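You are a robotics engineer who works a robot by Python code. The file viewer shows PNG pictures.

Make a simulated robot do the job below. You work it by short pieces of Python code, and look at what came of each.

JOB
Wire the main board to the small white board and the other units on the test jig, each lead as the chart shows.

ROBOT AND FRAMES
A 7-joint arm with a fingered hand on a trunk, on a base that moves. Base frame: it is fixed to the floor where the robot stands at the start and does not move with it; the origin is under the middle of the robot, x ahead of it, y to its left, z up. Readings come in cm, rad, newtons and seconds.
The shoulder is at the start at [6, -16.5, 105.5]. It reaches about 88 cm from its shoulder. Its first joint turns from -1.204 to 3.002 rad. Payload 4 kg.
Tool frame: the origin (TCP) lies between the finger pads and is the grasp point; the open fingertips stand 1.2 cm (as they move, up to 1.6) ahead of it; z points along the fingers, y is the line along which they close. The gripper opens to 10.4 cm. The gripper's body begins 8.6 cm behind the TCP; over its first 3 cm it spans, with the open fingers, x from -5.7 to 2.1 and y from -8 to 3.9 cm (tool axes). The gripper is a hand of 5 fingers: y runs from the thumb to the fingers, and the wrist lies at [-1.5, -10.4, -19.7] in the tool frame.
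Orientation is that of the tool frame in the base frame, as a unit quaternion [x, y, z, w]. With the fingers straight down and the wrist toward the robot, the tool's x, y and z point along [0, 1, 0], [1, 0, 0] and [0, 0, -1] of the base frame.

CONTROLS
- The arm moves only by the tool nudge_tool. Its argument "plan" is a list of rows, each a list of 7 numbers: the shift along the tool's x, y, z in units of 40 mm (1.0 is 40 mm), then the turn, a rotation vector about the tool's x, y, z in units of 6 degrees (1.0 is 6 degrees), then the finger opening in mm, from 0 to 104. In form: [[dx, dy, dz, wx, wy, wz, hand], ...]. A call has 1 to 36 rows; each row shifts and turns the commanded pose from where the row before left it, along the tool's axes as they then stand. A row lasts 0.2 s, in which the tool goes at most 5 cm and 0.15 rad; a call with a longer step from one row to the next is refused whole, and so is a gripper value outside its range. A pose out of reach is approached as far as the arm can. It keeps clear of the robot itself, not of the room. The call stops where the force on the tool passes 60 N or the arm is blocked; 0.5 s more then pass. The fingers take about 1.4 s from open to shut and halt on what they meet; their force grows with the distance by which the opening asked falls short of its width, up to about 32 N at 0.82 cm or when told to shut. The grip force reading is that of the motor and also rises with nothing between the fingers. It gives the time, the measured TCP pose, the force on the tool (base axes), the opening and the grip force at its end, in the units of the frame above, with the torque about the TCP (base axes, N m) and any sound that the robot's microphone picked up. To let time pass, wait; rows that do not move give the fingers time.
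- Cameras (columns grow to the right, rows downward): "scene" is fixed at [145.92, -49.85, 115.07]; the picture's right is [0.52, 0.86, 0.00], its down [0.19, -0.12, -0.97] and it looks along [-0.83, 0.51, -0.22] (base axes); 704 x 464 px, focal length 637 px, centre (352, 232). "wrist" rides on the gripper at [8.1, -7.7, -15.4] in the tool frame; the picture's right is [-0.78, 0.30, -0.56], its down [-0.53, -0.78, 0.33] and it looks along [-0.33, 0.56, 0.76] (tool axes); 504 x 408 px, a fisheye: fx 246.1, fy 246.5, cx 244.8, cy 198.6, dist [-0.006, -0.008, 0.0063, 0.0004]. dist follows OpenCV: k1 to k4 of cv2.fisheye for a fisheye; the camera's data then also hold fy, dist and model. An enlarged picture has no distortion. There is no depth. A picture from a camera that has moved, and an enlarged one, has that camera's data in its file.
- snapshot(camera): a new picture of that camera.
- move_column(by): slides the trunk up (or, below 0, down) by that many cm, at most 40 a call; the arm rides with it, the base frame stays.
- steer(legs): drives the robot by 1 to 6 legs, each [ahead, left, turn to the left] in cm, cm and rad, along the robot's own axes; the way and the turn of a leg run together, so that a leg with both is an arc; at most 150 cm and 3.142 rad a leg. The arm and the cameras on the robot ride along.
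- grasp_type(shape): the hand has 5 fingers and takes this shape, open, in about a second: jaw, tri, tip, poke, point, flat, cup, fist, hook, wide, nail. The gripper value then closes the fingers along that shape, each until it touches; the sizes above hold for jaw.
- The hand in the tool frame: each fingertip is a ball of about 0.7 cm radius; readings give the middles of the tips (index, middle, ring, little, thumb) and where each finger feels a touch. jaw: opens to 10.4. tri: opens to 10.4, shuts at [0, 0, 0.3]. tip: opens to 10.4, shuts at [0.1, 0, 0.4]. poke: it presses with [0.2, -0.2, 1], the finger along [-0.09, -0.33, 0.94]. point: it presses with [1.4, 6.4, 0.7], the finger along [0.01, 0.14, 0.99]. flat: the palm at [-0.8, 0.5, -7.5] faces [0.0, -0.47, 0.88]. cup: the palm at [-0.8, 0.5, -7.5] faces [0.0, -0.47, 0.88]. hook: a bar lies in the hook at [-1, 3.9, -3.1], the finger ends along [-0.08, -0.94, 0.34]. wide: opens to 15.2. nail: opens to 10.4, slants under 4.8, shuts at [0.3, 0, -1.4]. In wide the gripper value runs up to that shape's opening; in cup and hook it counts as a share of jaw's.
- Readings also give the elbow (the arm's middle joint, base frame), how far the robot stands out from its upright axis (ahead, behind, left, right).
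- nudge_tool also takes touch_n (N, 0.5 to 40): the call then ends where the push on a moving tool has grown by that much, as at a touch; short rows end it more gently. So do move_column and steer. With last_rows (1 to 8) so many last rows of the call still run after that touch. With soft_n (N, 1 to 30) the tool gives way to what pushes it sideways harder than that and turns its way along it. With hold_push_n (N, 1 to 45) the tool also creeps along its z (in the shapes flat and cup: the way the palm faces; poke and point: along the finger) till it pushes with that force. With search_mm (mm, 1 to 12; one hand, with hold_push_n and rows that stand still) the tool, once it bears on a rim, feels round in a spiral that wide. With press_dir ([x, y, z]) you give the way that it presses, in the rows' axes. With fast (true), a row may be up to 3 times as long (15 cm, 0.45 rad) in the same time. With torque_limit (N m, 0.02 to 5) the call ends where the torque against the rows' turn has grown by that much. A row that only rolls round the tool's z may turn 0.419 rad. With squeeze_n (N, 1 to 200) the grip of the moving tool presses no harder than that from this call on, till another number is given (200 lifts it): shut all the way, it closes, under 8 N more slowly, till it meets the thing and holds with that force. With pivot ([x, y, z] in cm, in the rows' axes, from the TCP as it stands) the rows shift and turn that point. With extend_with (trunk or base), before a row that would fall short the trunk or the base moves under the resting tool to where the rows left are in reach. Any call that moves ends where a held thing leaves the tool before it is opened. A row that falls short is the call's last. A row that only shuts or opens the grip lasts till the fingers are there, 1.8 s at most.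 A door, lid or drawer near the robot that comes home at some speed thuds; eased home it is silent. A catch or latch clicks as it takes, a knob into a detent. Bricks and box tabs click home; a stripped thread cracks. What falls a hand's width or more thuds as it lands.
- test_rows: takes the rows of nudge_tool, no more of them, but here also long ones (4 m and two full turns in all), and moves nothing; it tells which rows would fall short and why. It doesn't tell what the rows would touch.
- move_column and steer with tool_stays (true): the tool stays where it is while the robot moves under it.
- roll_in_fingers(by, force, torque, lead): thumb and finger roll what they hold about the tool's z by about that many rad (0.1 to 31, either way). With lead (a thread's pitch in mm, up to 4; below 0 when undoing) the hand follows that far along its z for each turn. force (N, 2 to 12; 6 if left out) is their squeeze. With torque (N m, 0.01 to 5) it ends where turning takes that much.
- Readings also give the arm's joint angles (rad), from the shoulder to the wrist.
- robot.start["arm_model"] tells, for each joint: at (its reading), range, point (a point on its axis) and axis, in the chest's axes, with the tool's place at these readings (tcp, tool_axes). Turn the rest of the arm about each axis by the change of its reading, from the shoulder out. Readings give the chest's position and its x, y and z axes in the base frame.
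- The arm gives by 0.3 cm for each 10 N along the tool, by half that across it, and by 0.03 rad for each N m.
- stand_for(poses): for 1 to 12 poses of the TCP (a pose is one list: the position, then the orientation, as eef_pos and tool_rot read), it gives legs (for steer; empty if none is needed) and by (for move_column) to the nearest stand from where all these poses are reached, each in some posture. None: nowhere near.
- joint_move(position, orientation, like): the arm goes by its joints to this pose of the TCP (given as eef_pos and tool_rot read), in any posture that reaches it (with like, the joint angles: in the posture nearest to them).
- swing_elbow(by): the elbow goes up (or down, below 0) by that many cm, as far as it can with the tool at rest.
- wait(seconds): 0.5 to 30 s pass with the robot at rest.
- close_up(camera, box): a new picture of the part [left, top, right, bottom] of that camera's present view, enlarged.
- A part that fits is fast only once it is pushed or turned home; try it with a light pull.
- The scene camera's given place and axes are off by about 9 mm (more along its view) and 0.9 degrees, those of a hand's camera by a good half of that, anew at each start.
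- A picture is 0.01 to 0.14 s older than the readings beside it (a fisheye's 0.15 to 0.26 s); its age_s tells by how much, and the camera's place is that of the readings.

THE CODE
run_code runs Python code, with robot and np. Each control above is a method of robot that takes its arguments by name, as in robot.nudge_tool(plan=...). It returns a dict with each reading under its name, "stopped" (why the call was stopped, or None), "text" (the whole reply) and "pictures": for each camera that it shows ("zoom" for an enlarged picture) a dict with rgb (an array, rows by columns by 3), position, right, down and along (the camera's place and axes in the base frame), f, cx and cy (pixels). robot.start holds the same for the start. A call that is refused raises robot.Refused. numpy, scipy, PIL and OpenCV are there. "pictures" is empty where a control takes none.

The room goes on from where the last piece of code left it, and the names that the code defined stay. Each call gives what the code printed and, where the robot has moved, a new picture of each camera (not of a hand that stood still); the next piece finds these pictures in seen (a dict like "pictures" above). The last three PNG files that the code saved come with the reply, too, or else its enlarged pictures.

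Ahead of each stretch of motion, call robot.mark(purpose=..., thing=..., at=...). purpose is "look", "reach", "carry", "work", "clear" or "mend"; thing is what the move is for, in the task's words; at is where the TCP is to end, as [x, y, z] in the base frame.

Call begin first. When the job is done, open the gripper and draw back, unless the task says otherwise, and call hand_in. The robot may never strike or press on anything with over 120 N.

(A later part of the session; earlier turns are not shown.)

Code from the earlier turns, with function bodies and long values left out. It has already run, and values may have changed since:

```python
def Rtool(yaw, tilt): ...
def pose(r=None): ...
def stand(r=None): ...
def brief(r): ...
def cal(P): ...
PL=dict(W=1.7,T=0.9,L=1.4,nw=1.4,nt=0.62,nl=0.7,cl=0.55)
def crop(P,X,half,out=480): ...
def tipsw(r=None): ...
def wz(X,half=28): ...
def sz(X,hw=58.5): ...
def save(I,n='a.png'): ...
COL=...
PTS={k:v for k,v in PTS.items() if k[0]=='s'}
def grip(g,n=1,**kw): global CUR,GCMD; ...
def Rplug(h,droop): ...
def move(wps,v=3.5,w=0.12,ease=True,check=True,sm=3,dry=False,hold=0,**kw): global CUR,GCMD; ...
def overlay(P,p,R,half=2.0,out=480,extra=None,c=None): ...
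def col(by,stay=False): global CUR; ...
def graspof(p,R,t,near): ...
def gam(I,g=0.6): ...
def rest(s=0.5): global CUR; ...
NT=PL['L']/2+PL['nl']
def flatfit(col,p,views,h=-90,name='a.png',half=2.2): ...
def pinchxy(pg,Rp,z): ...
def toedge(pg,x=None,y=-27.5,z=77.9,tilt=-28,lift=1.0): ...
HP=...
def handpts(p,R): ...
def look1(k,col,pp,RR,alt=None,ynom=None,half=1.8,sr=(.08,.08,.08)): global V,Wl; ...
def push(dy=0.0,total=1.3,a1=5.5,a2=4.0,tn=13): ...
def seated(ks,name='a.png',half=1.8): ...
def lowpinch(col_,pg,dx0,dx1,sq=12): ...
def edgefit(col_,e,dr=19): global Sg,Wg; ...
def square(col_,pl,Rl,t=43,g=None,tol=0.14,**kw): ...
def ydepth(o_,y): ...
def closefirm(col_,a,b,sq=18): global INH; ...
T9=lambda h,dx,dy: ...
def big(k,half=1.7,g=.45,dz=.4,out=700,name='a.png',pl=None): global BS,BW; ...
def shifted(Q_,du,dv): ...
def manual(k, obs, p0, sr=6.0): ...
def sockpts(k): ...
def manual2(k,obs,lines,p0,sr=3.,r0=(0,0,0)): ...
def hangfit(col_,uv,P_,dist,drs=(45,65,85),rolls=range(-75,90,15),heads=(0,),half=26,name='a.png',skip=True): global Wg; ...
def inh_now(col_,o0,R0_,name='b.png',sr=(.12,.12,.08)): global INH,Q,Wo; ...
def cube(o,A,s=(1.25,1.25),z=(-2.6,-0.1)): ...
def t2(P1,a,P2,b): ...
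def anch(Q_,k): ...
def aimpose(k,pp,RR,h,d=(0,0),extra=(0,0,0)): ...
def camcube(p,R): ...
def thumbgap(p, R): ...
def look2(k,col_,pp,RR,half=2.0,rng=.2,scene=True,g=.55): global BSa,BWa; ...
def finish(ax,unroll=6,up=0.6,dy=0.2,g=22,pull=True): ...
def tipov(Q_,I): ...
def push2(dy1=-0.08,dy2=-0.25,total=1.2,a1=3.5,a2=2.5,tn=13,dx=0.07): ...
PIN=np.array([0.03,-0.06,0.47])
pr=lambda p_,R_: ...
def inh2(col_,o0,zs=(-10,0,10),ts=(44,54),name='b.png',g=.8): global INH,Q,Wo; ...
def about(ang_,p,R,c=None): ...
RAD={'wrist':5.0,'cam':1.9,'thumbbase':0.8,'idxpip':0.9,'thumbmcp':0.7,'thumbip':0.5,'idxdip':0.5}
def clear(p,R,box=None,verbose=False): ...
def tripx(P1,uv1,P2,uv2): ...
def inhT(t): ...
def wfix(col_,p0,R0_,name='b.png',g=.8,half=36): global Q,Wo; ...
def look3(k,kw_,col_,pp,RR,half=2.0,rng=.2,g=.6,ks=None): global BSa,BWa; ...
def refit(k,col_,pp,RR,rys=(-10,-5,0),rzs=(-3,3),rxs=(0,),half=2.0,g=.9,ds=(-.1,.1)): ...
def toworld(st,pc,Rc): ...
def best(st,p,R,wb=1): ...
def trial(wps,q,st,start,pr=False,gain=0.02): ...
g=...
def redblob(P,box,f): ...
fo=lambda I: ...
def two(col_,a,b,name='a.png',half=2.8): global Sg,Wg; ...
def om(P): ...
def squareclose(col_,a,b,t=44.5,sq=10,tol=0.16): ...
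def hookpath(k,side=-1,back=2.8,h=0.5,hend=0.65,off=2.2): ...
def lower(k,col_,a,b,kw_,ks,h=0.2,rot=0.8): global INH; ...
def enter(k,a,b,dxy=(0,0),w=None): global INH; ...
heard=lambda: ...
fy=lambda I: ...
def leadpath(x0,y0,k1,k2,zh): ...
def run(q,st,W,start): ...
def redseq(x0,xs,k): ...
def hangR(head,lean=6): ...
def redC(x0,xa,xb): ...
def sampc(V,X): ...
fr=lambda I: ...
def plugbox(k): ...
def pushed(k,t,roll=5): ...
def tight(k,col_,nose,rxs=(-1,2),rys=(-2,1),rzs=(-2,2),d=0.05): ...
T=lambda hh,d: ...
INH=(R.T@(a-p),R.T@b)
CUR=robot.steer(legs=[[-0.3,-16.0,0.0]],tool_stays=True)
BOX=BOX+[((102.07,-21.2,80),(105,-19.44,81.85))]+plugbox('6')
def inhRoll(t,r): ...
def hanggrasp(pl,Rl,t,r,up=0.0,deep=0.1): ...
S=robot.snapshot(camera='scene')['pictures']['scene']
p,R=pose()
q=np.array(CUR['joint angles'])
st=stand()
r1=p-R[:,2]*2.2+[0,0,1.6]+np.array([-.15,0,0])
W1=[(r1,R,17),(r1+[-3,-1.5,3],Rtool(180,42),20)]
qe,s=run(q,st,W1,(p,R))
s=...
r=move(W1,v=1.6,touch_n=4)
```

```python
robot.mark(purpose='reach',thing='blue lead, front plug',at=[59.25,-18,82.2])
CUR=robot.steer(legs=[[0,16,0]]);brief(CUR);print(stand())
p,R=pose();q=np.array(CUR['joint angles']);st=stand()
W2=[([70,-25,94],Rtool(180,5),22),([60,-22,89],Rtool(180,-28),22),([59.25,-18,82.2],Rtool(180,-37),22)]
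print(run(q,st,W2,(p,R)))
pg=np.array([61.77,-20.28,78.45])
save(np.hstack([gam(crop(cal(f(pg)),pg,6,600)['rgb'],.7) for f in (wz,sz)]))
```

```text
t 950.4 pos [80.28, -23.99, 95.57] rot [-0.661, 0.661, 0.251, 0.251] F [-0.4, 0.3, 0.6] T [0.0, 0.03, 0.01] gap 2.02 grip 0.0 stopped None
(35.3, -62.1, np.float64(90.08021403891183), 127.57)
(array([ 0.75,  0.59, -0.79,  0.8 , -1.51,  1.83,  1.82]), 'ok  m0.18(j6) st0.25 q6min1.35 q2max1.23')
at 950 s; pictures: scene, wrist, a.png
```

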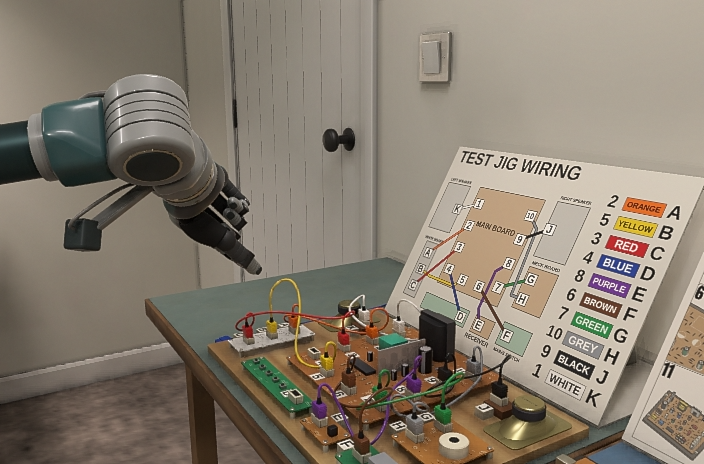

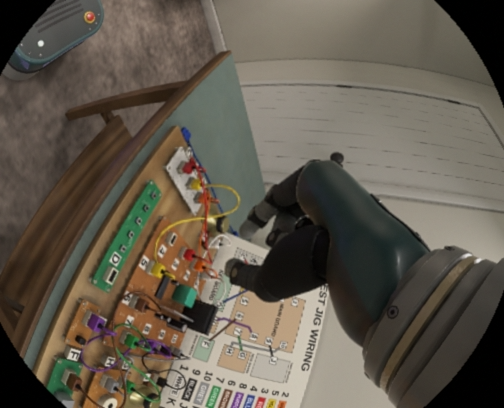

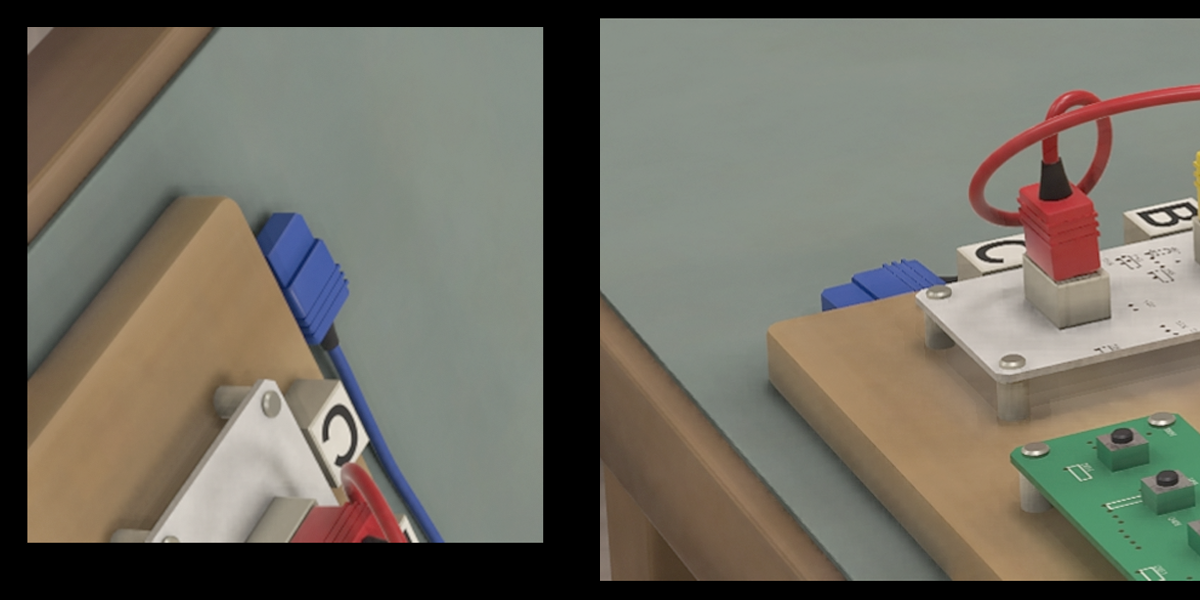

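```python
for k,v in BOX.items() if isinstance(BOX,dict) else enumerate(BOX):print(k,np.round(v,1).tolist())
print({k:np.round(v,2).tolist() for k,v in PTS.items() if k[0]=='s'})
print(PL,PIN,NT)
print(Rtool(180,-37).round(2))
```

```text
0 [[34.6, -25.4, 74.3], [140.0, 40.0, 78.0]]
1 [[63.0, -23.2, 77.0], [106.0, 5.0, 79.1]]
2 [[64.9, -22.5, 79.0], [70.5, -9.0, 80.3]]
3 [[71.8, -22.6, 79.0], [88.3, -18.8, 80.8]]
4 [[66.6, -19.6, 79.0], [68.6, -11.4, 81.0]]
5 [[89.5, -22.7, 79.0], [106.0, -18.0, 80.3]]
6 [[81.1, -15.0, 80.0], [82.8, -14.0, 82.4]]
7 [[81.7, -14.8, 82.0], [82.3, -14.2, 83.2]]
8 [[75.8, -4.9, 80.0], [77.5, -3.9, 82.4]]
9 [[76.3, -4.7, 82.0], [76.9, -4.1, 83.2]]
10 [[75.8, -9.5, 80.0], [77.5, -8.5, 82.4]]
11 [[76.3, -9.3, 82.0], [76.9, -8.7, 83.2]]
12 [[66.7, -16.0, 80.0], [68.4, -15.0, 82.4]]
13 [[67.3, -15.8, 82.0], [67.9, -15.2, 83.2]]
14 [[66.8, -19.5, 80.0], [68.5, -18.5, 82.4]]
15 [[67.3, -19.3, 82.0], [67.9, -18.7, 83.2]]
16 [[66.7, -12.5, 80.0], [68.4, -11.5, 82.4]]
17 [[67.3, -12.3, 82.0], [67.9, -11.7, 83.2]]
18 [[91.5, -14.0, 80.0], [93.2, -13.0, 82.4]]
19 [[92.0, -13.8, 82.0], [92.6, -13.2, 83.2]]
20 [[91.5, -9.5, 80.0], [93.2, -8.5, 82.4]]
21 [[92.0, -9.3, 82.0], [92.6, -8.7, 83.2]]
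22 [[90.8, -21.2, 80.0], [92.5, -20.2, 82.4]]
23 [[91.4, -21.0, 82.0], [92.0, -20.4, 83.2]]
24 [[102.1, -21.2, 80.0], [105.0, -19.4, 81.8]]
25 [[86.4, -15.0, 80.0], [88.1, -14.0, 82.4]]
26 [[87.0, -14.8, 82.0], [87.6, -14.2, 83.2]]
{'s1': [76.63, 0.02, 81.04], 's10': [92.28, 0.04, 81.03], 's2': [76.6, -4.44, 81.02], 's3': [76.61, -8.97, 81.03], 's4': [76.65, -13.49, 81.03], 's5': [81.95, -14.5, 81.03], 's6': [87.28, -14.51, 81.03], 's7': [92.31, -13.51, 81.03], 's8': [92.32, -9.01, 81.04], 's9': [92.3, -4.49, 81.03], 'sA': [67.59, -11.97, 81.03], 'sB': [67.59, -15.48, 81.03], 'sC': [67.6, -18.99, 81.03], 'sD': [85.97, -20.71, 81.03], 'sE': [91.69, -20.72, 81.02], 'sF': [99.53, -20.33, 81.03], 'sG': [99.32, -10.31, 81.03], 'sH': [99.32, -13.92, 81.03], 'sJ': [98.33, -1.5, 81.05], 'sK': [70.67, -1.97, 81.06]}
{'W': 1.62, 'T': 0.935, 'L': 1.39, 'nw': 1.41, 'nt': 0.66, 'nl': 0.69, 'cl': 0.7, 'bv': 0.06, 'tp': 0.06, 'tl': 0.11, 'tw': 0.05} [ 0.03 -0.06  0.47] 1.3849999999999998
[[-0.  -1.  -0. ]
 [-0.8  0.  -0.6]
 [ 0.6  0.  -0.8]]
at 950 s; pictures: none, as the robot has not moved
```

```python
Rp=Rtool(180,-37)
print(HP,RAD)
for y in(-18,-20,-22,-24):
    print(y,clear(np.array([59.25,y,79.3]),Rp))
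a,b=flatfit('blue',pg,[cal(wz(pg,20)),cal(sz(pg))])
```

```text
{'ringlow': (-3.3, 1, -2.7), 'ringlow2': (-3.6, 2.8, -2.9), 'litlow': (-4.9, 1, -3.4), 'litlow2': (-5.3, 2.7, -3.7), 'litback': (-5.8, 2.5, -4.8), 'litmcp': (-5.7, 3.0, -8), 'midlow': (-1.5, 2.8, -3.0), 'idxpip': (0.3, 3.9, -3.0), 'thumbbase': (2.2, -5, -7), 'cam': (np.float64(8.06812758347567), np.float64(-7.692040132363527), np.float64(-15.375578209356059)), 'wrist': (-1.5, -10.4, -19.7), 'thumbip': (0.9, -2.6, -1.7), 'thumbmcp': (1.3, -4.3, -4.2), 'idxdip': (0.75, 2.55, -0.95), 'midpip': (-1.21, 3.46, -3.0), 'ringpip': (-2.9, 3.2, -3.4), 'litpip': (-4.6, 2.9, -4.2), 'th1a': (np.float64(1.0), np.float64(-3.025), np.float64(-2.325)), 'th1b': (np.float64(1.5250000000000001), np.float64(-4.475), np.float64(-4.9)), 'th2a': (np.float64(1.1), np.float64(-3.45), np.float64(-2.95)), 'th2b': (np.float64(1.75), np.float64(-4.65), np.float64(-5.6)), 'th3a': (np.float64(1.2000000000000002), np.float64(-3.875), np.float64(-3.575)), 'th3b': (np.float64(1.975), np.float64(-4.825), np.float64(-6.3)), 'idxmid': (0.55, 3.2, -2.0)} {'wrist': 5.0, 'cam': 1.9, 'thumbbase': 0.8, 'idxpip': 0.9, 'thumbmcp': 0.7, 'thumbip': 0.5, 'idxdip': 0.6, 'midpip': 0.85, 'ringpip': 0.8, 'litpip': 0.75, 'th1a': 0.55, 'th1b': 0.75, 'th2a': 0.6, 'th2b': 0.75, 'th3a': 0.65, 'th3b': 0.75, 'idxmid': 0.7}
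-18 [(np.float64(1.11), 'litlow'), (np.float64(1.11), 'litlow2'), (np.float64(1.18), 'litpip')]
-20 [(np.float64(1.11), 'litlow'), (np.float64(1.11), 'litlow2'), (np.float64(1.18), 'litpip')]
-22 [(np.float64(1.11), 'litlow'), (np.float64(1.11), 'litlow2'), (np.float64(1.18), 'litpip')]
-24 [(np.float64(1.11), 'litlow'), (np.float64(1.11), 'litlow2'), (np.float64(1.18), 'litpip')]
best inliers 94
blue [ 61.58 -20.34  78.41] droop 2.7 head 2.0 roll 0.9
at 950 s; pictures: a.png
```

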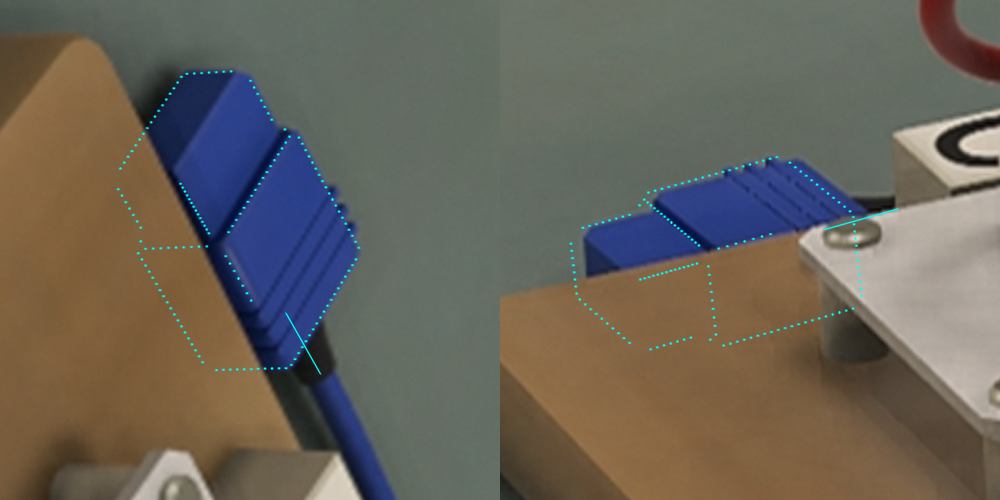

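```python
r=move(W2,v=3.0,sm=4,hold=1)
print(CUR['joint angles'],CUR['elbow'],tipsw())
a,b=flatfit('blue',a,[cal(wz(a,36)),cal(sz(a))],half=3.2)
```

```text
t 954.7 pos [59.17, -17.96, 82.22] rot [-0.67, 0.67, -0.225, -0.226] F [-1.1, -0.1, 1.2] T [0.01, -0.04, 0.01] gap 2.2 grip 0.0 stopped None
    ["joints allow a turn about the tool's z of: [1.047, -0.349]"]
[0.728, 0.592, -0.74, 0.827, -1.543, 1.845, 1.834] [68.91, -35.72, 106.69] (array([ 57.3 , -18.28,  81.98]), array([ 61.04, -18.08,  82.02]))
best inliers 93
blue [ 61.73 -20.27  78.43] droop 1.6 head 2.8 roll -0.1
at 955 s; pictures: scene, wrist, a.png
```

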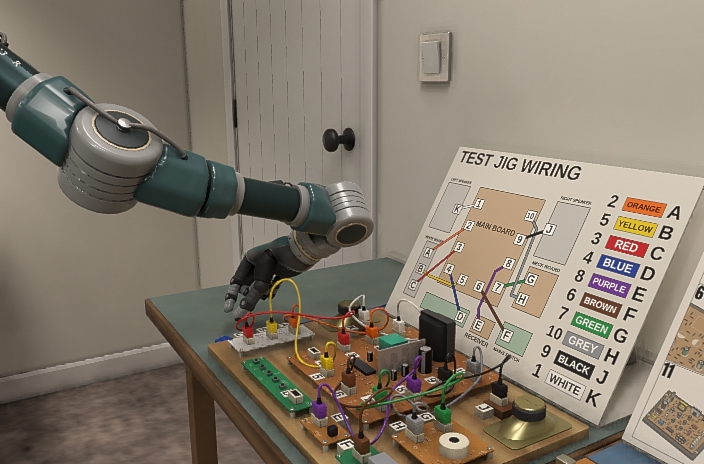

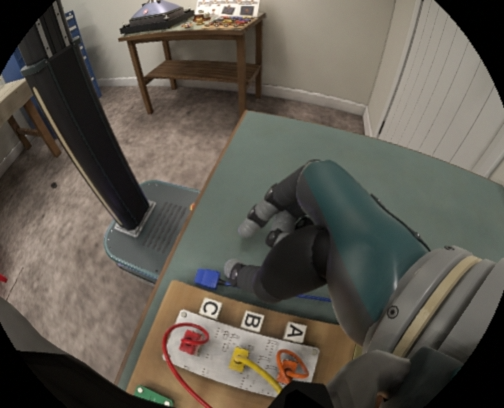

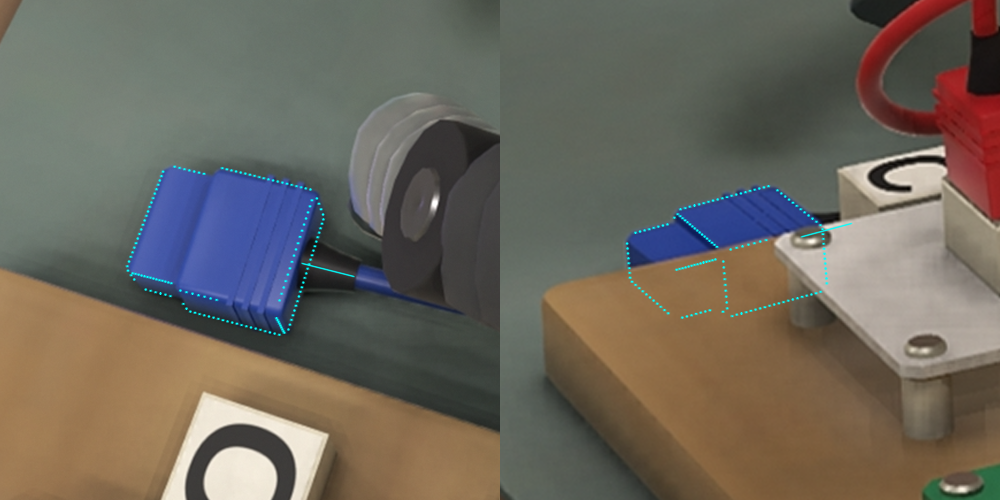

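```python
robot.mark(purpose='work',thing='blue plug: slide it forward, clear of the jig wall',at=[59.15,-22.8,79.25])
p,R=pose()
r=move([([59.15,-18.2,80.3],Rp,22),([59.15,-18.4,79.25],Rp,22),([59.15,-20.9,79.25],Rp,22)],v=0.5,ease=False,touch_n=2.5,hold=1)
print(tipsw(),CUR['touch'])
g=np.array([61.75,tipsw()[1][1]-1.35,78.43])
a,b=flatfit('blue',g,[cal(wz(g,36)),cal(sz(g))],half=3.2)
```

```text
t 957.4 pos [59.24, -19.31, 79.32] rot [-0.669, 0.673, -0.223, -0.223] F [0.9, -0.7, 0.5] T [0.0, -0.06, -0.02] gap 2.33 grip 0.0 stopped stopped in row 11: the force on the tool changed by as much as was asked; the commanded pose now lies on the row's line, as far along as the tool got
    ["joints allow a turn about the tool's z of: [1.047, -0.349]", "stopped in row 11: the force on the tool changed by as much as was asked; the commanded pose now lies on the row's line, as far along as the tool got"]
Traceback (most recent call last):
  File "code477", line 4, in <module>
    print(tipsw(),CUR['touch'])
                  ~~~^^^^^^^^^
KeyError: 'touch'
at 957 s; pictures: scene, wrist
```

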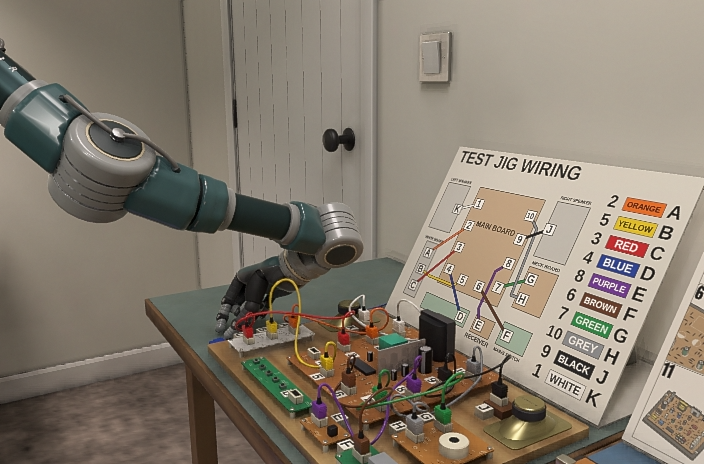

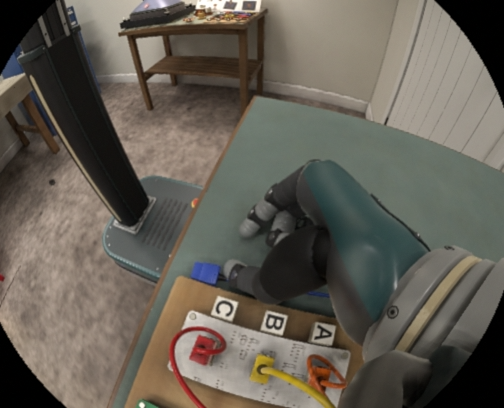

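```python
print(CUR['text']);print(tipsw())
g=np.array([61.75,tipsw()[1][1]-1.35,78.43])
a,b=flatfit('blue',g,[cal(wz(g,36)),cal(sz(g))],half=3.2)
```

```text
t: 957.4
eef_pos: [59.24, -19.31, 79.32]
tool_rot: [-0.669, 0.673, -0.223, -0.223]
wrist_force: [0.9, -0.7, 0.5]
wrist_torque: [0.0, -0.06, -0.02]
finger_gap: 2.33
grip_force: 0.0
shape: tip
fingertips: [[0.11, 1.87, 0.39], [-0.92, -0.31, -4.82], [-2.52, -0.73, -5.6], [-3.6, -0.84, -6.25], [0.04, -1.95, 0.26]]
joint angles: [0.682, 0.586, -0.754, 0.812, -1.55, 1.792, 1.791]
elbow: [68.57, -36.76, 106.04]
joints allow a turn about the tool's z of: [1.047, -0.349]
trunk travel left (down, up): [-77.1, 13.9]
robot x, y, heading: [34.53, -62.36, 1.57]
stands out: [61.2, 24.0, 24.0, 42.3]
chest position: [34.96, -61.76, 127.51]
chest axes: [[-0.0012, 1.0, -0.0025], [-1.0, -0.0012, 0.0029], [0.0029, 0.0025, 1.0]]
stopped in row 11: the force on the tool changed by as much as was asked; the commanded pose now lies on the row's line, as far along as the tool got
(array([ 57.37, -19.62,  79.07]), array([ 61.19, -19.51,  79.14]))
best inliers 77
blue [ 62.01 -21.32  78.45] droop -1.0 head 3.9 roll 0.4
at 957 s; pictures: a.png
```

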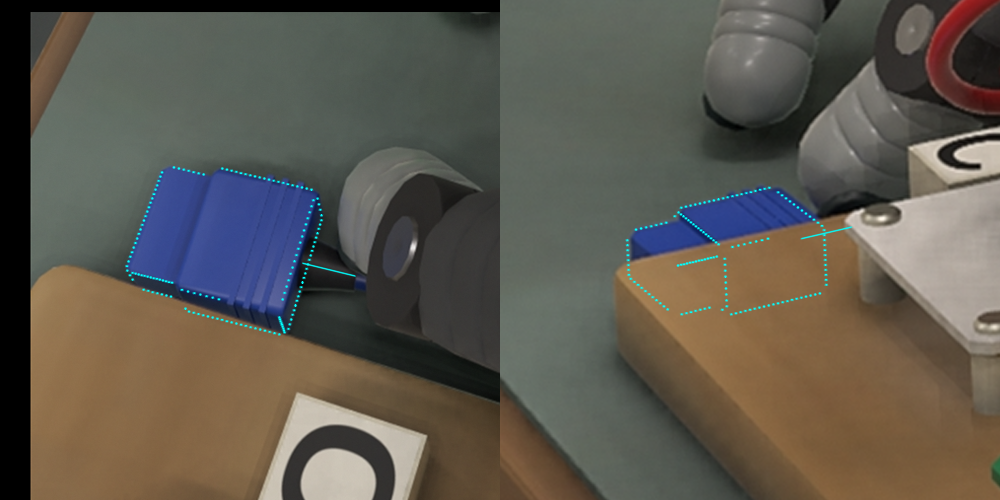

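```python
r=move([([59.35,-19.7,79.3],Rp,22),([59.35,-21.6,79.3],Rp,22)],v=0.35,ease=False,touch_n=5,hold=1,check=False)
print(tipsw())
g=np.array([62.1,tipsw()[1][1]-1.45,78.43])
a,b=flatfit('blue',g,[cal(wz(g,36)),cal(sz(g))],half=3.2)
```

```text
t 959.2 pos [59.29, -21.62, 79.37] rot [0.673, -0.669, 0.224, 0.222] F [-0.8, 1.0, 2.6] T [-0.01, -0.05, 0.02] gap 2.29 grip 0.0 stopped None
    ['touch: [-, -, -, -, [-0.41, -1.97, 1.1]]', "joints allow a turn about the tool's z of: [1.047, -0.524]"]
(array([ 57.42, -21.95,  79.12]), array([ 61.19, -21.79,  79.08]))
best inliers 126
blue [ 62.27 -23.23  78.46] droop 1.2 head 2.6 roll -0.0
at 959 s; pictures: scene, wrist, a.png
```

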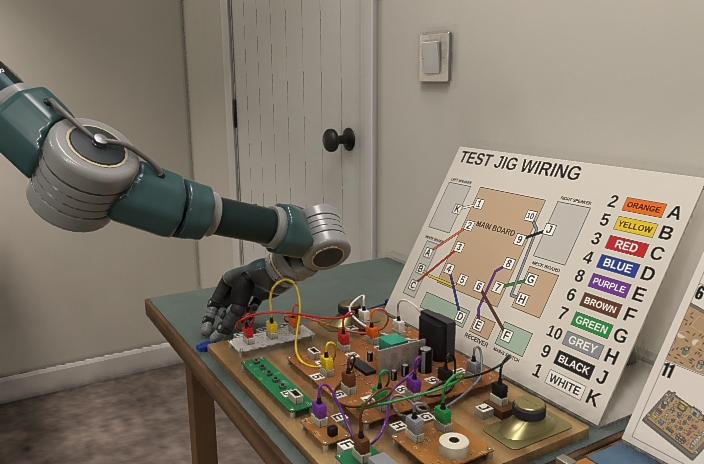

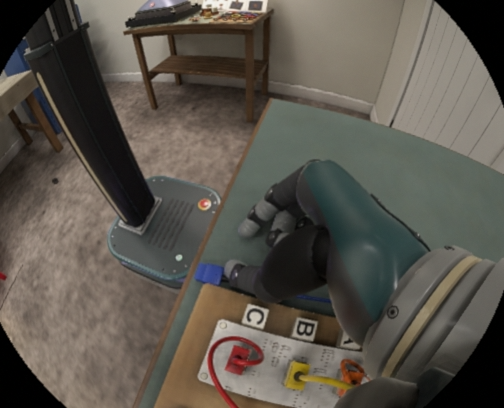

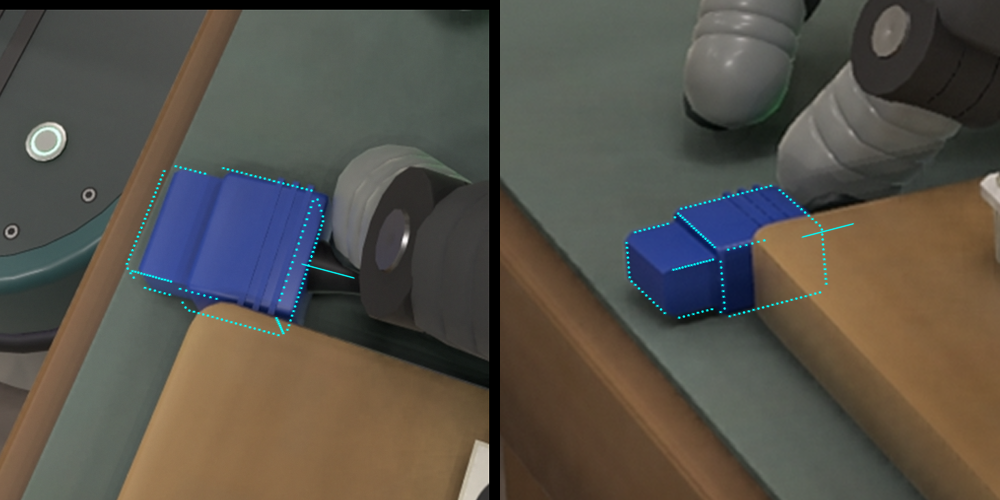

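```python
r=move([([59.3,-22.75,79.35],Rp,22)],v=0.3,ease=False,touch_n=5,hold=2,check=False)
print(tipsw())
g=np.array([62.3,tipsw()[1][1]-1.45,78.43])
a,b=flatfit('blue',g,[cal(wz(g,36)),cal(sz(g))],half=3.2)
```

```text
t 960.6 pos [59.35, -22.69, 79.39] rot [-0.67, 0.671, -0.225, -0.226] F [0.1, 3.5, 4.4] T [0.01, -0.07, 0.1] gap 2.13 grip 0.0 stopped None
    ['mean force: [-0.14, 1.89, 4.15]', 'touch: [-, -, -, -, [-0.56, -2.09, 1.18]]', "joints allow a turn about the tool's z of: [1.047, -0.524]"]
(array([ 57.48, -23.01,  79.15]), array([ 61.41, -22.86,  79.2 ]))
best inliers 131
blue [ 62.32 -24.44  78.46] droop 1.0 head 2.3 roll -0.2
at 961 s; pictures: scene, wrist, a.png
```

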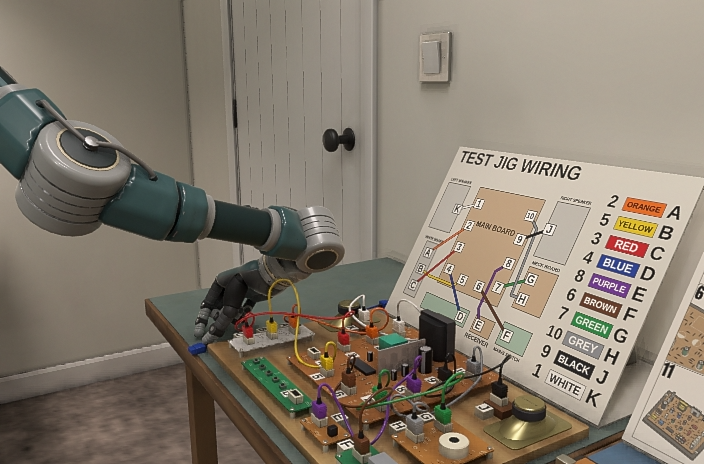

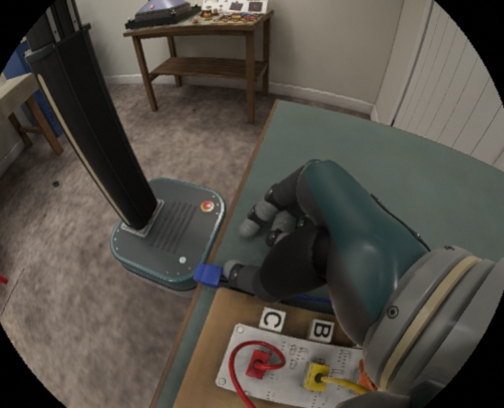

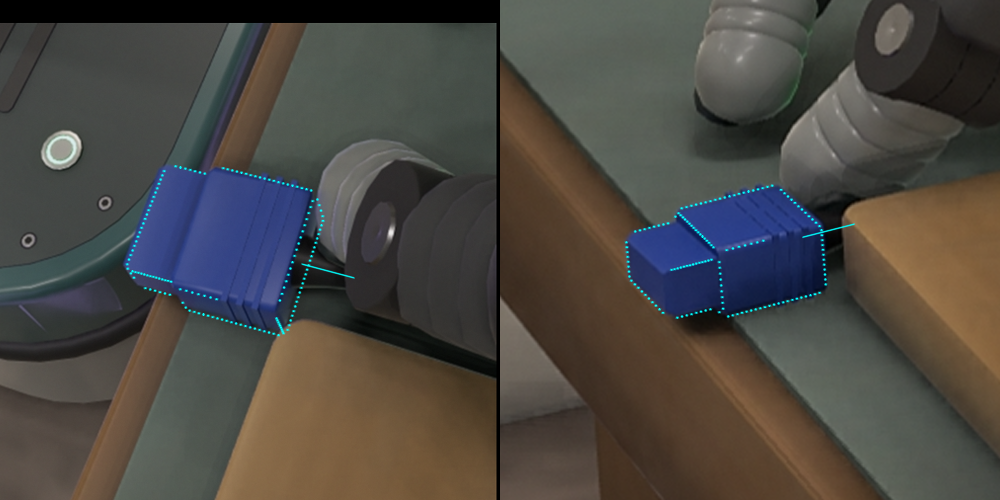

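```python
pg=a.copy();pg[2]=78.43
hv=pinchxy(pg,Rp,80.6);print(hv,clear(pinchxy(pg,Rp,79.1),Rp))
robot.mark(purpose='reach',thing='blue lead, front plug',at=pinchxy(pg,Rp,79.1).round(1).tolist())
p,R=pose()
r=move([(p+[-0.05,0.15,0.5],Rp,22),(p+[0.3,0.0,1.4],Rp,22),(hv+[0,0,.2],Rp,22),(hv,Rp,22)],v=0.8,sm=2,hold=2,check=False,touch_n=6)
print(tipsw())
a,b=flatfit('blue',pg,[cal(wz(pg,36)),cal(sz(pg))],half=3.2)
```

```text
[ 62.26 -24.13  80.6 ] [(np.float64(0.91), 'litlow'), (np.float64(0.91), 'litlow2'), (np.float64(0.98), 'litpip')]
t 963.0 pos [62.35, -24.25, 80.47] rot [-0.67, 0.67, -0.225, -0.227] F [-0.2, 0.4, 0.9] T [-0.01, 0.01, 0.02] gap 2.47 grip 0.1 stopped None
    ['mean force: [-0.26, 0.44, -0.2]', "joints allow a turn about the tool's z of: [1.047, -0.698]"]
(array([ 60.48, -24.57,  80.23]), array([ 64.23, -24.38,  80.33]))
best inliers 123
blue [ 62.21 -24.57  78.4 ] droop -0.4 head 7.3 roll -0.9
at 963 s; pictures: scene, wrist, a.png
```

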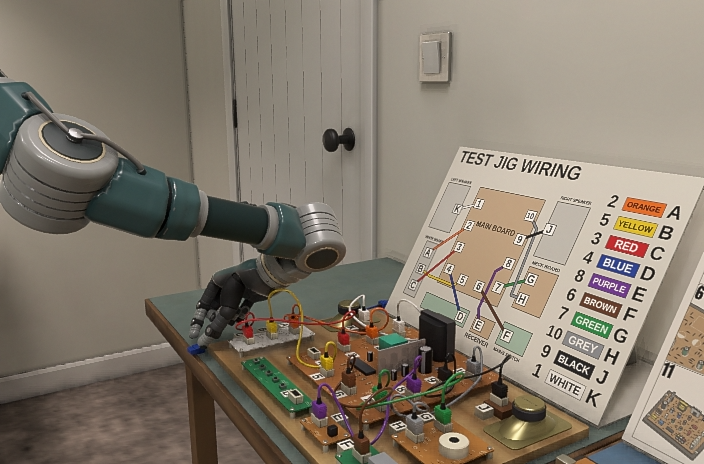

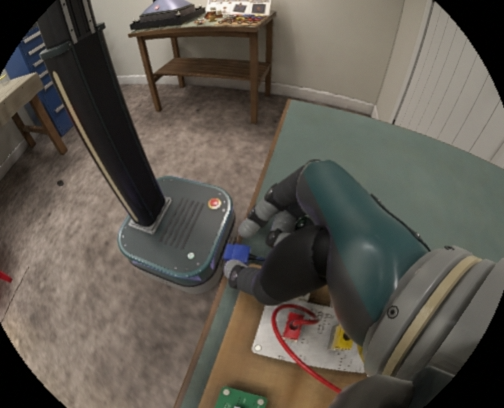

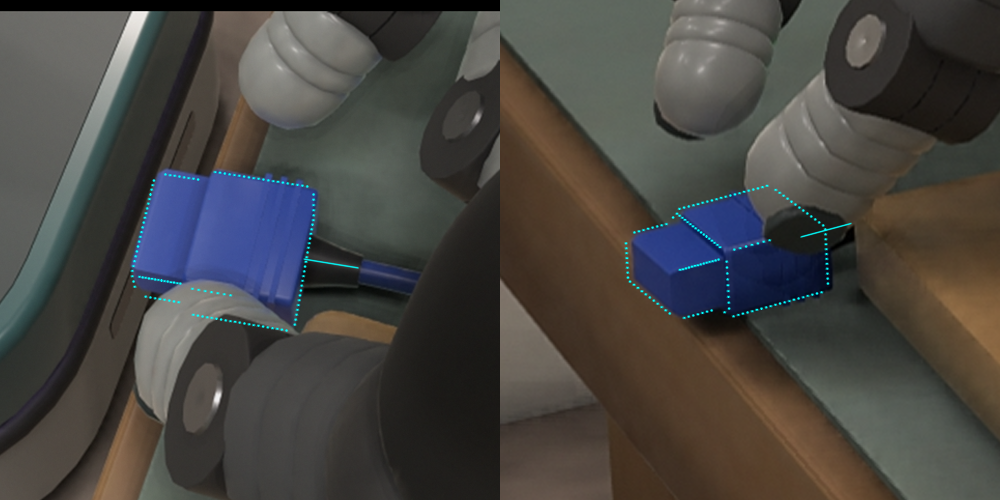

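```python
pg=np.array([62.27,-24.5,78.43])
lowpinch('blue',pg,-0.08,0,sq=8)
```

```text
t 964.7 pos [62.19, -24.19, 79.3] rot [-0.669, 0.671, -0.225, -0.227] F [0.7, -0.8, 2.6] T [-0.02, -0.08, -0.02] gap 2.15 grip 0.0 stopped stopped in row 4: the force on the tool changed by as much as was asked; the commanded pose now lies on the row's line, as far along as the tool got
    ['touch: [-, -, -, -, [-0.43, -2.15, 0.45]]', "joints allow a turn about the tool's z of: [1.047, -0.524]", "stopped in row 4: the force on the tool changed by as much as was asked; the commanded pose now lies on the row's line, as far along as the tool got"]
(array([ 60.5 , -24.55,  79.1 ]), array([ 64.08, -24.39,  79.13]))
t 966.0 pos [62.19, -24.25, 79.1] rot [-0.67, 0.67, -0.225, -0.227] F [0.8, -1.0, 1.9] T [0.02, -0.03, 0.02] gap 1.49 grip 3.5 stopped None
    ['mean force: [0.85, -0.86, 2.03]', 'touch: [[-0.03, 0.79, 0.6], -, -, -, [-0.09, -1.16, 0.22]]', "joints allow a turn about the tool's z of: [1.047, -0.524]"]
[0.1, 1.32, 0.39] [0.23, -1.49, 0.29]
at 966 s; pictures: scene, wrist, a.png
```

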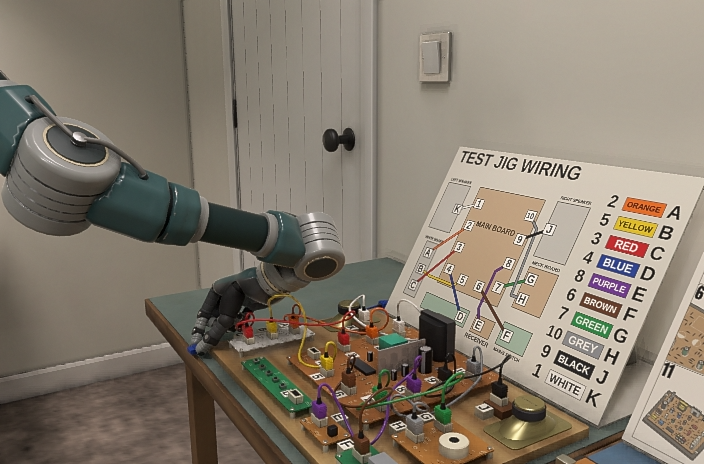

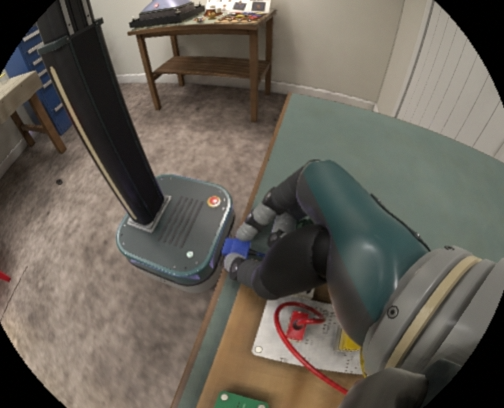

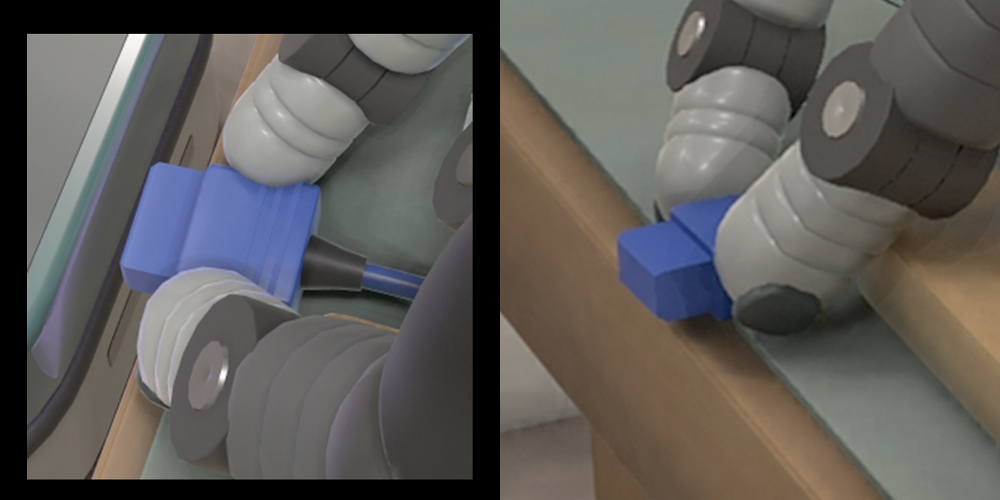

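```python
for x in(59,60.5,61.5):
    gp,gR,Rl=graspof(np.array([x,-27.5,77.6]),Rplug(-90,19),44.5,pose()[1]);print(x,gp,clear(gp,gR))
```

```text
59 [ 58.94 -27.26  78.01] [(np.float64(0.9), 'litlow'), (np.float64(0.99), 'litlow2'), (np.float64(0.99), 'ringlow')]
60.5 [ 60.44 -27.26  78.01] [(np.float64(0.9), 'litlow'), (np.float64(0.99), 'litlow2'), (np.float64(0.99), 'ringlow')]
61.5 [ 61.44 -27.26  78.01] [(np.float64(0.9), 'litlow'), (np.float64(0.99), 'litlow2'), (np.float64(0.99), 'ringlow')]
at 966 s; pictures: none, as the robot has not moved
```

```python
robot.mark(purpose='carry',thing='blue plug, to the table edge for a square grip',at=[61.0,-27.3,78.5])
e,Re=toedge(pg,x=61.0,lift=0.8)
grip(26);rest()
a,b=edgefit('blue',e+[0,-.1,-.35])
```

```text
t 967.5 pos [61.01, -27.33, 78.59] rot [0.687, -0.686, 0.17, 0.171] F [-0.3, 0.1, 0.7] T [-0.03, 0.01, 0.02] gap 1.39 grip 3.4 stopped None
    ['mean force: [-0.39, 0.31, -0.22]', 'touch: [[-0.04, 0.83, 0.41], -, -, -, [0.01, -0.85, 0.43]]', "joints allow a turn about the tool's z of: [1.396, -5.236]"]
t 969.0 pos [61.01, -27.35, 78.6] rot [0.687, -0.686, 0.17, 0.171] F [0.3, -0.2, 0.0] T [0.01, 0.0, -0.03] gap 2.59 grip 0.0 stopped None
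    ['mean force: [0.13, 0.04, -0.02]', "joints allow a turn about the tool's z of: [1.396, -5.236]"]
t 969.6 pos [61.01, -27.35, 78.6] rot [0.687, -0.686, 0.17, 0.171] F [0.1, 0.2, 0.5] T [0.0, -0.02, 0.05] gap 2.6 grip 0.0 stopped None
    ['mean force: [-0.14, -0.15, -0.32]']
best inliers 112
[ 60.76 -27.31  77.51] droop 15.4 head 0.4 roll 1.7
at 970 s; pictures: scene, wrist, a.png
```

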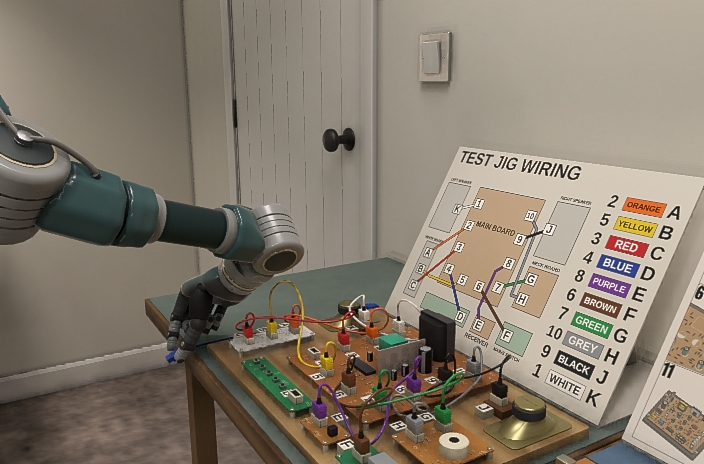

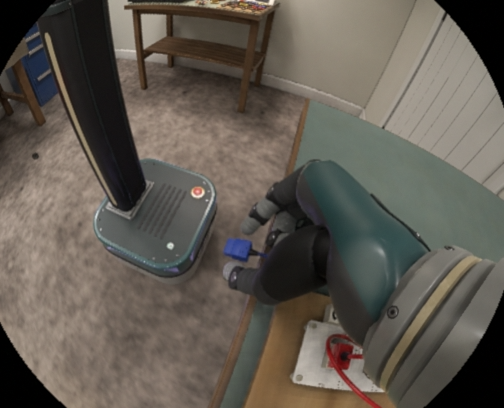

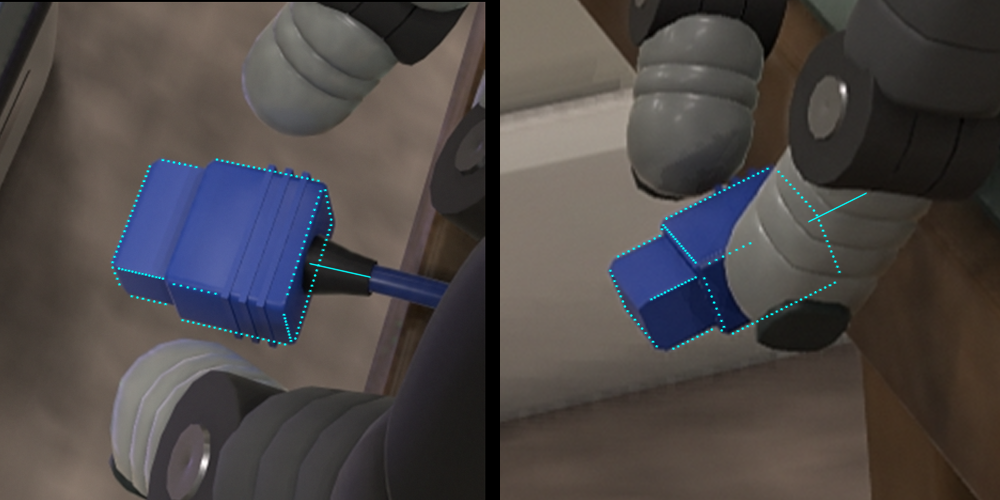

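```python
gp,gR,Rl=graspof(a,b,44.5,pose()[1]);print(gp,clear(gp,gR))
robot.mark(purpose='reach',thing='blue plug, square grip',at=gp.round(1).tolist())
a,b=squareclose('blue',a,b,t=44.5)
```

```text
[ 60.69 -27.05  77.9 ] [(np.float64(0.4), 'litlow'), (np.float64(0.41), 'litlow2'), (np.float64(0.43), 'litpip')]
t 971.0 pos [60.6, -27.04, 77.94] rot [0.683, -0.682, 0.197, 0.17] F [0.4, 0.0, 0.3] T [0.01, 0.02, -0.02] gap 2.6 grip 0.0 stopped None
    ['mean force: [0.18, -0.05, 0.15]', "joints allow a turn about the tool's z of: [0.873, -5.236]"]
best inliers 55
[ 60.72 -27.39  77.53] in tool [ 0.05 -0.15  0.69] axes [[0.01, -1.0, -0.0], [0.7, 0.0, -0.72], [0.72, 0.0, 0.7]]
error in plug frame [ 0.09 -0.14  0.17]
t 972.3 pos [60.6, -27.05, 77.94] rot [0.683, -0.682, 0.197, 0.17] F [-0.8, 0.1, -0.6] T [-0.01, 0.04, -0.02] gap 1.29 grip 7.0 stopped None
    ['mean force: [0.18, -0.07, 0.01]', 'touch: [[0.08, 0.76, 0.43], -, -, -, [0.0, -0.94, 0.25]]', "joints allow a turn about the tool's z of: [0.873, -5.236]"]
t 973.1 pos [60.6, -27.04, 77.94] rot [0.683, -0.682, 0.197, 0.17] F [-0.2, -0.7, -0.4] T [-0.01, -0.01, -0.02] gap 1.07 grip 10.1 stopped None
    ['mean force: [-0.15, 0.31, -0.19]', 'touch: [[0.1, 0.72, 0.45], -, -, -, [-0.03, -0.8, 0.4]]', "joints allow a turn about the tool's z of: [0.873, -5.236]"]
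tips [0.1  1.26 0.35] [ 0.07 -1.27  0.33]
best inliers 66
[ 60.24 -27.5   76.81] droop 8.5 head 1.6 roll 3.1 in tool [-0.21  0.35  1.35] axes x [-0.01 -1.   -0.02] z [ 0.78 -0.02  0.62]
pinch in plug frame [-0.89  0.99 -0.4 ] [ 1.64  0.95 -0.38]
at 973 s; pictures: scene, wrist, b.png, a.png
```

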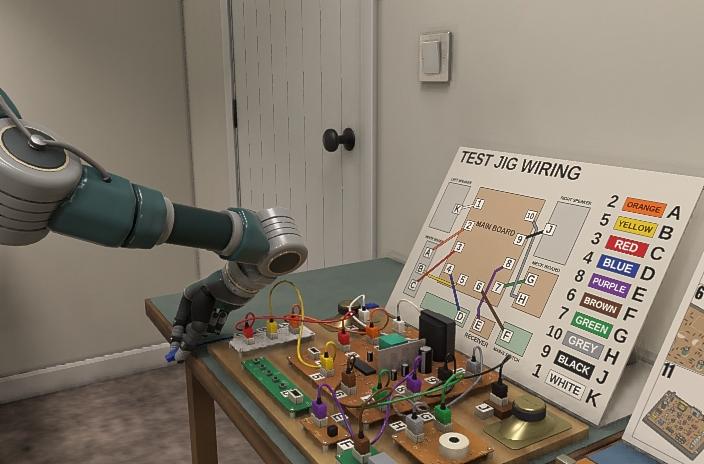

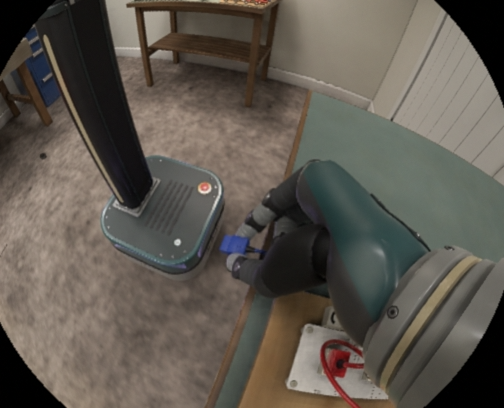

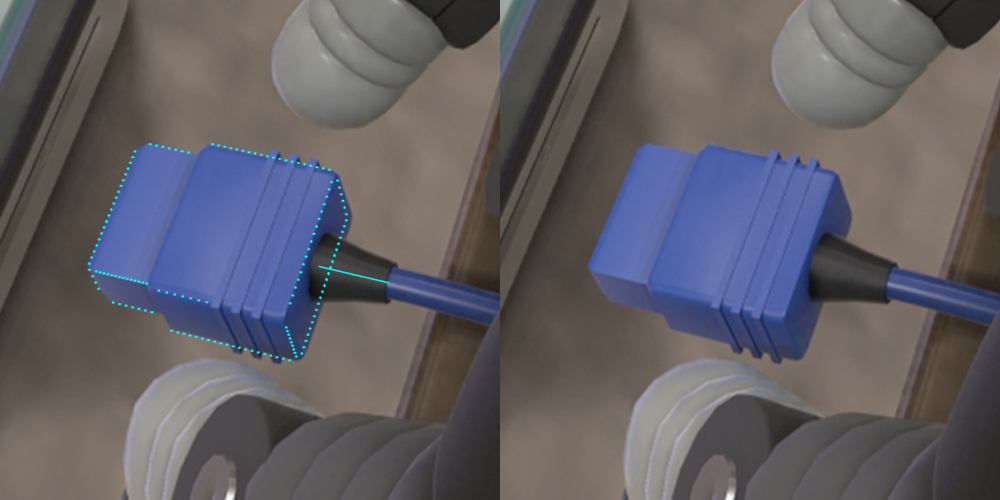

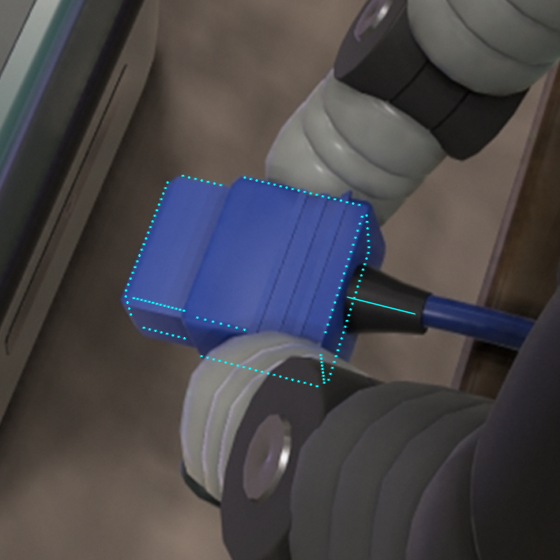

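```python
print(COL['blue'])
a,b=inh2('blue',np.array([0.1,0,0.6]),zs=(-5,0,5),ts=(40,46,52))
t_=np.array(CUR['fingertips']);print('pinch in plug frame',INH[1].T@(t_[0]-INH[0]),INH[1].T@(t_[4]-INH[0]))
save(gam(overlay(cal(sz(a)),a,b,2.5,600),.7),'a.png')
```

```text
(45, 65, 160)
best inliers 61
in hand [0.19 0.04 0.82] axis [0.46 0.15 0.88] x [-0.08 -0.97  0.21] tips [0.1  1.26 0.35] [ 0.07 -1.27  0.33]
pinch in plug frame [-1.28 -0.08 -0.27] [ 1.19  0.33 -0.69]
at 973 s; pictures: b.png, a.png
```

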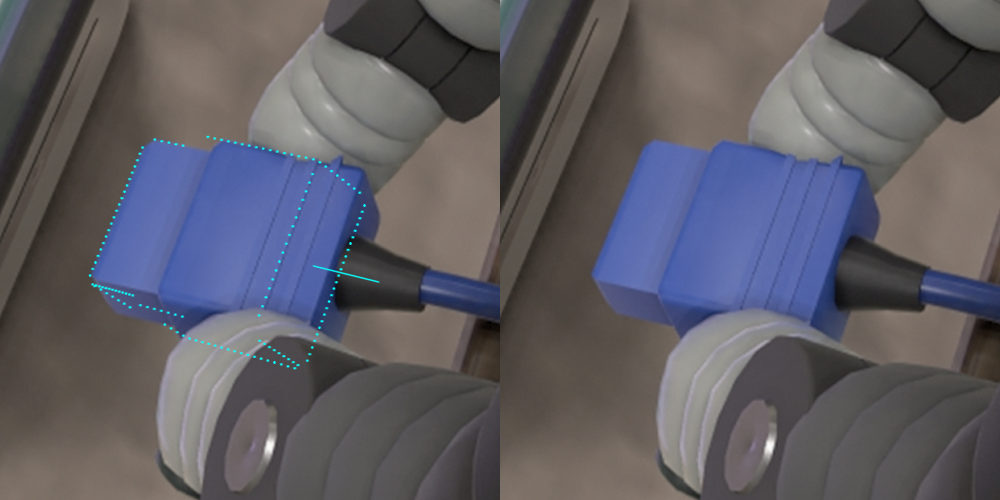

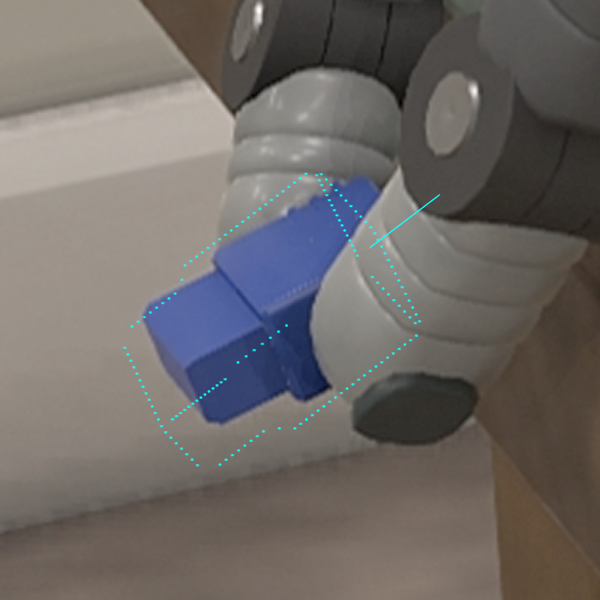

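```python
p,R=pose();g0=p+R@np.array([0.1,0,0.65]);Wg=cal(wz(g0,34));Sg=cal(sz(g0))
print(sampc(Wg,g0),sampc(Sg,g0+[0,-1,-.2]))
```

```text
[ 74.  90. 159.] [ 54.  68. 129.]
at 973 s; pictures: 2101_zoom.png, 2102_zoom.png
```

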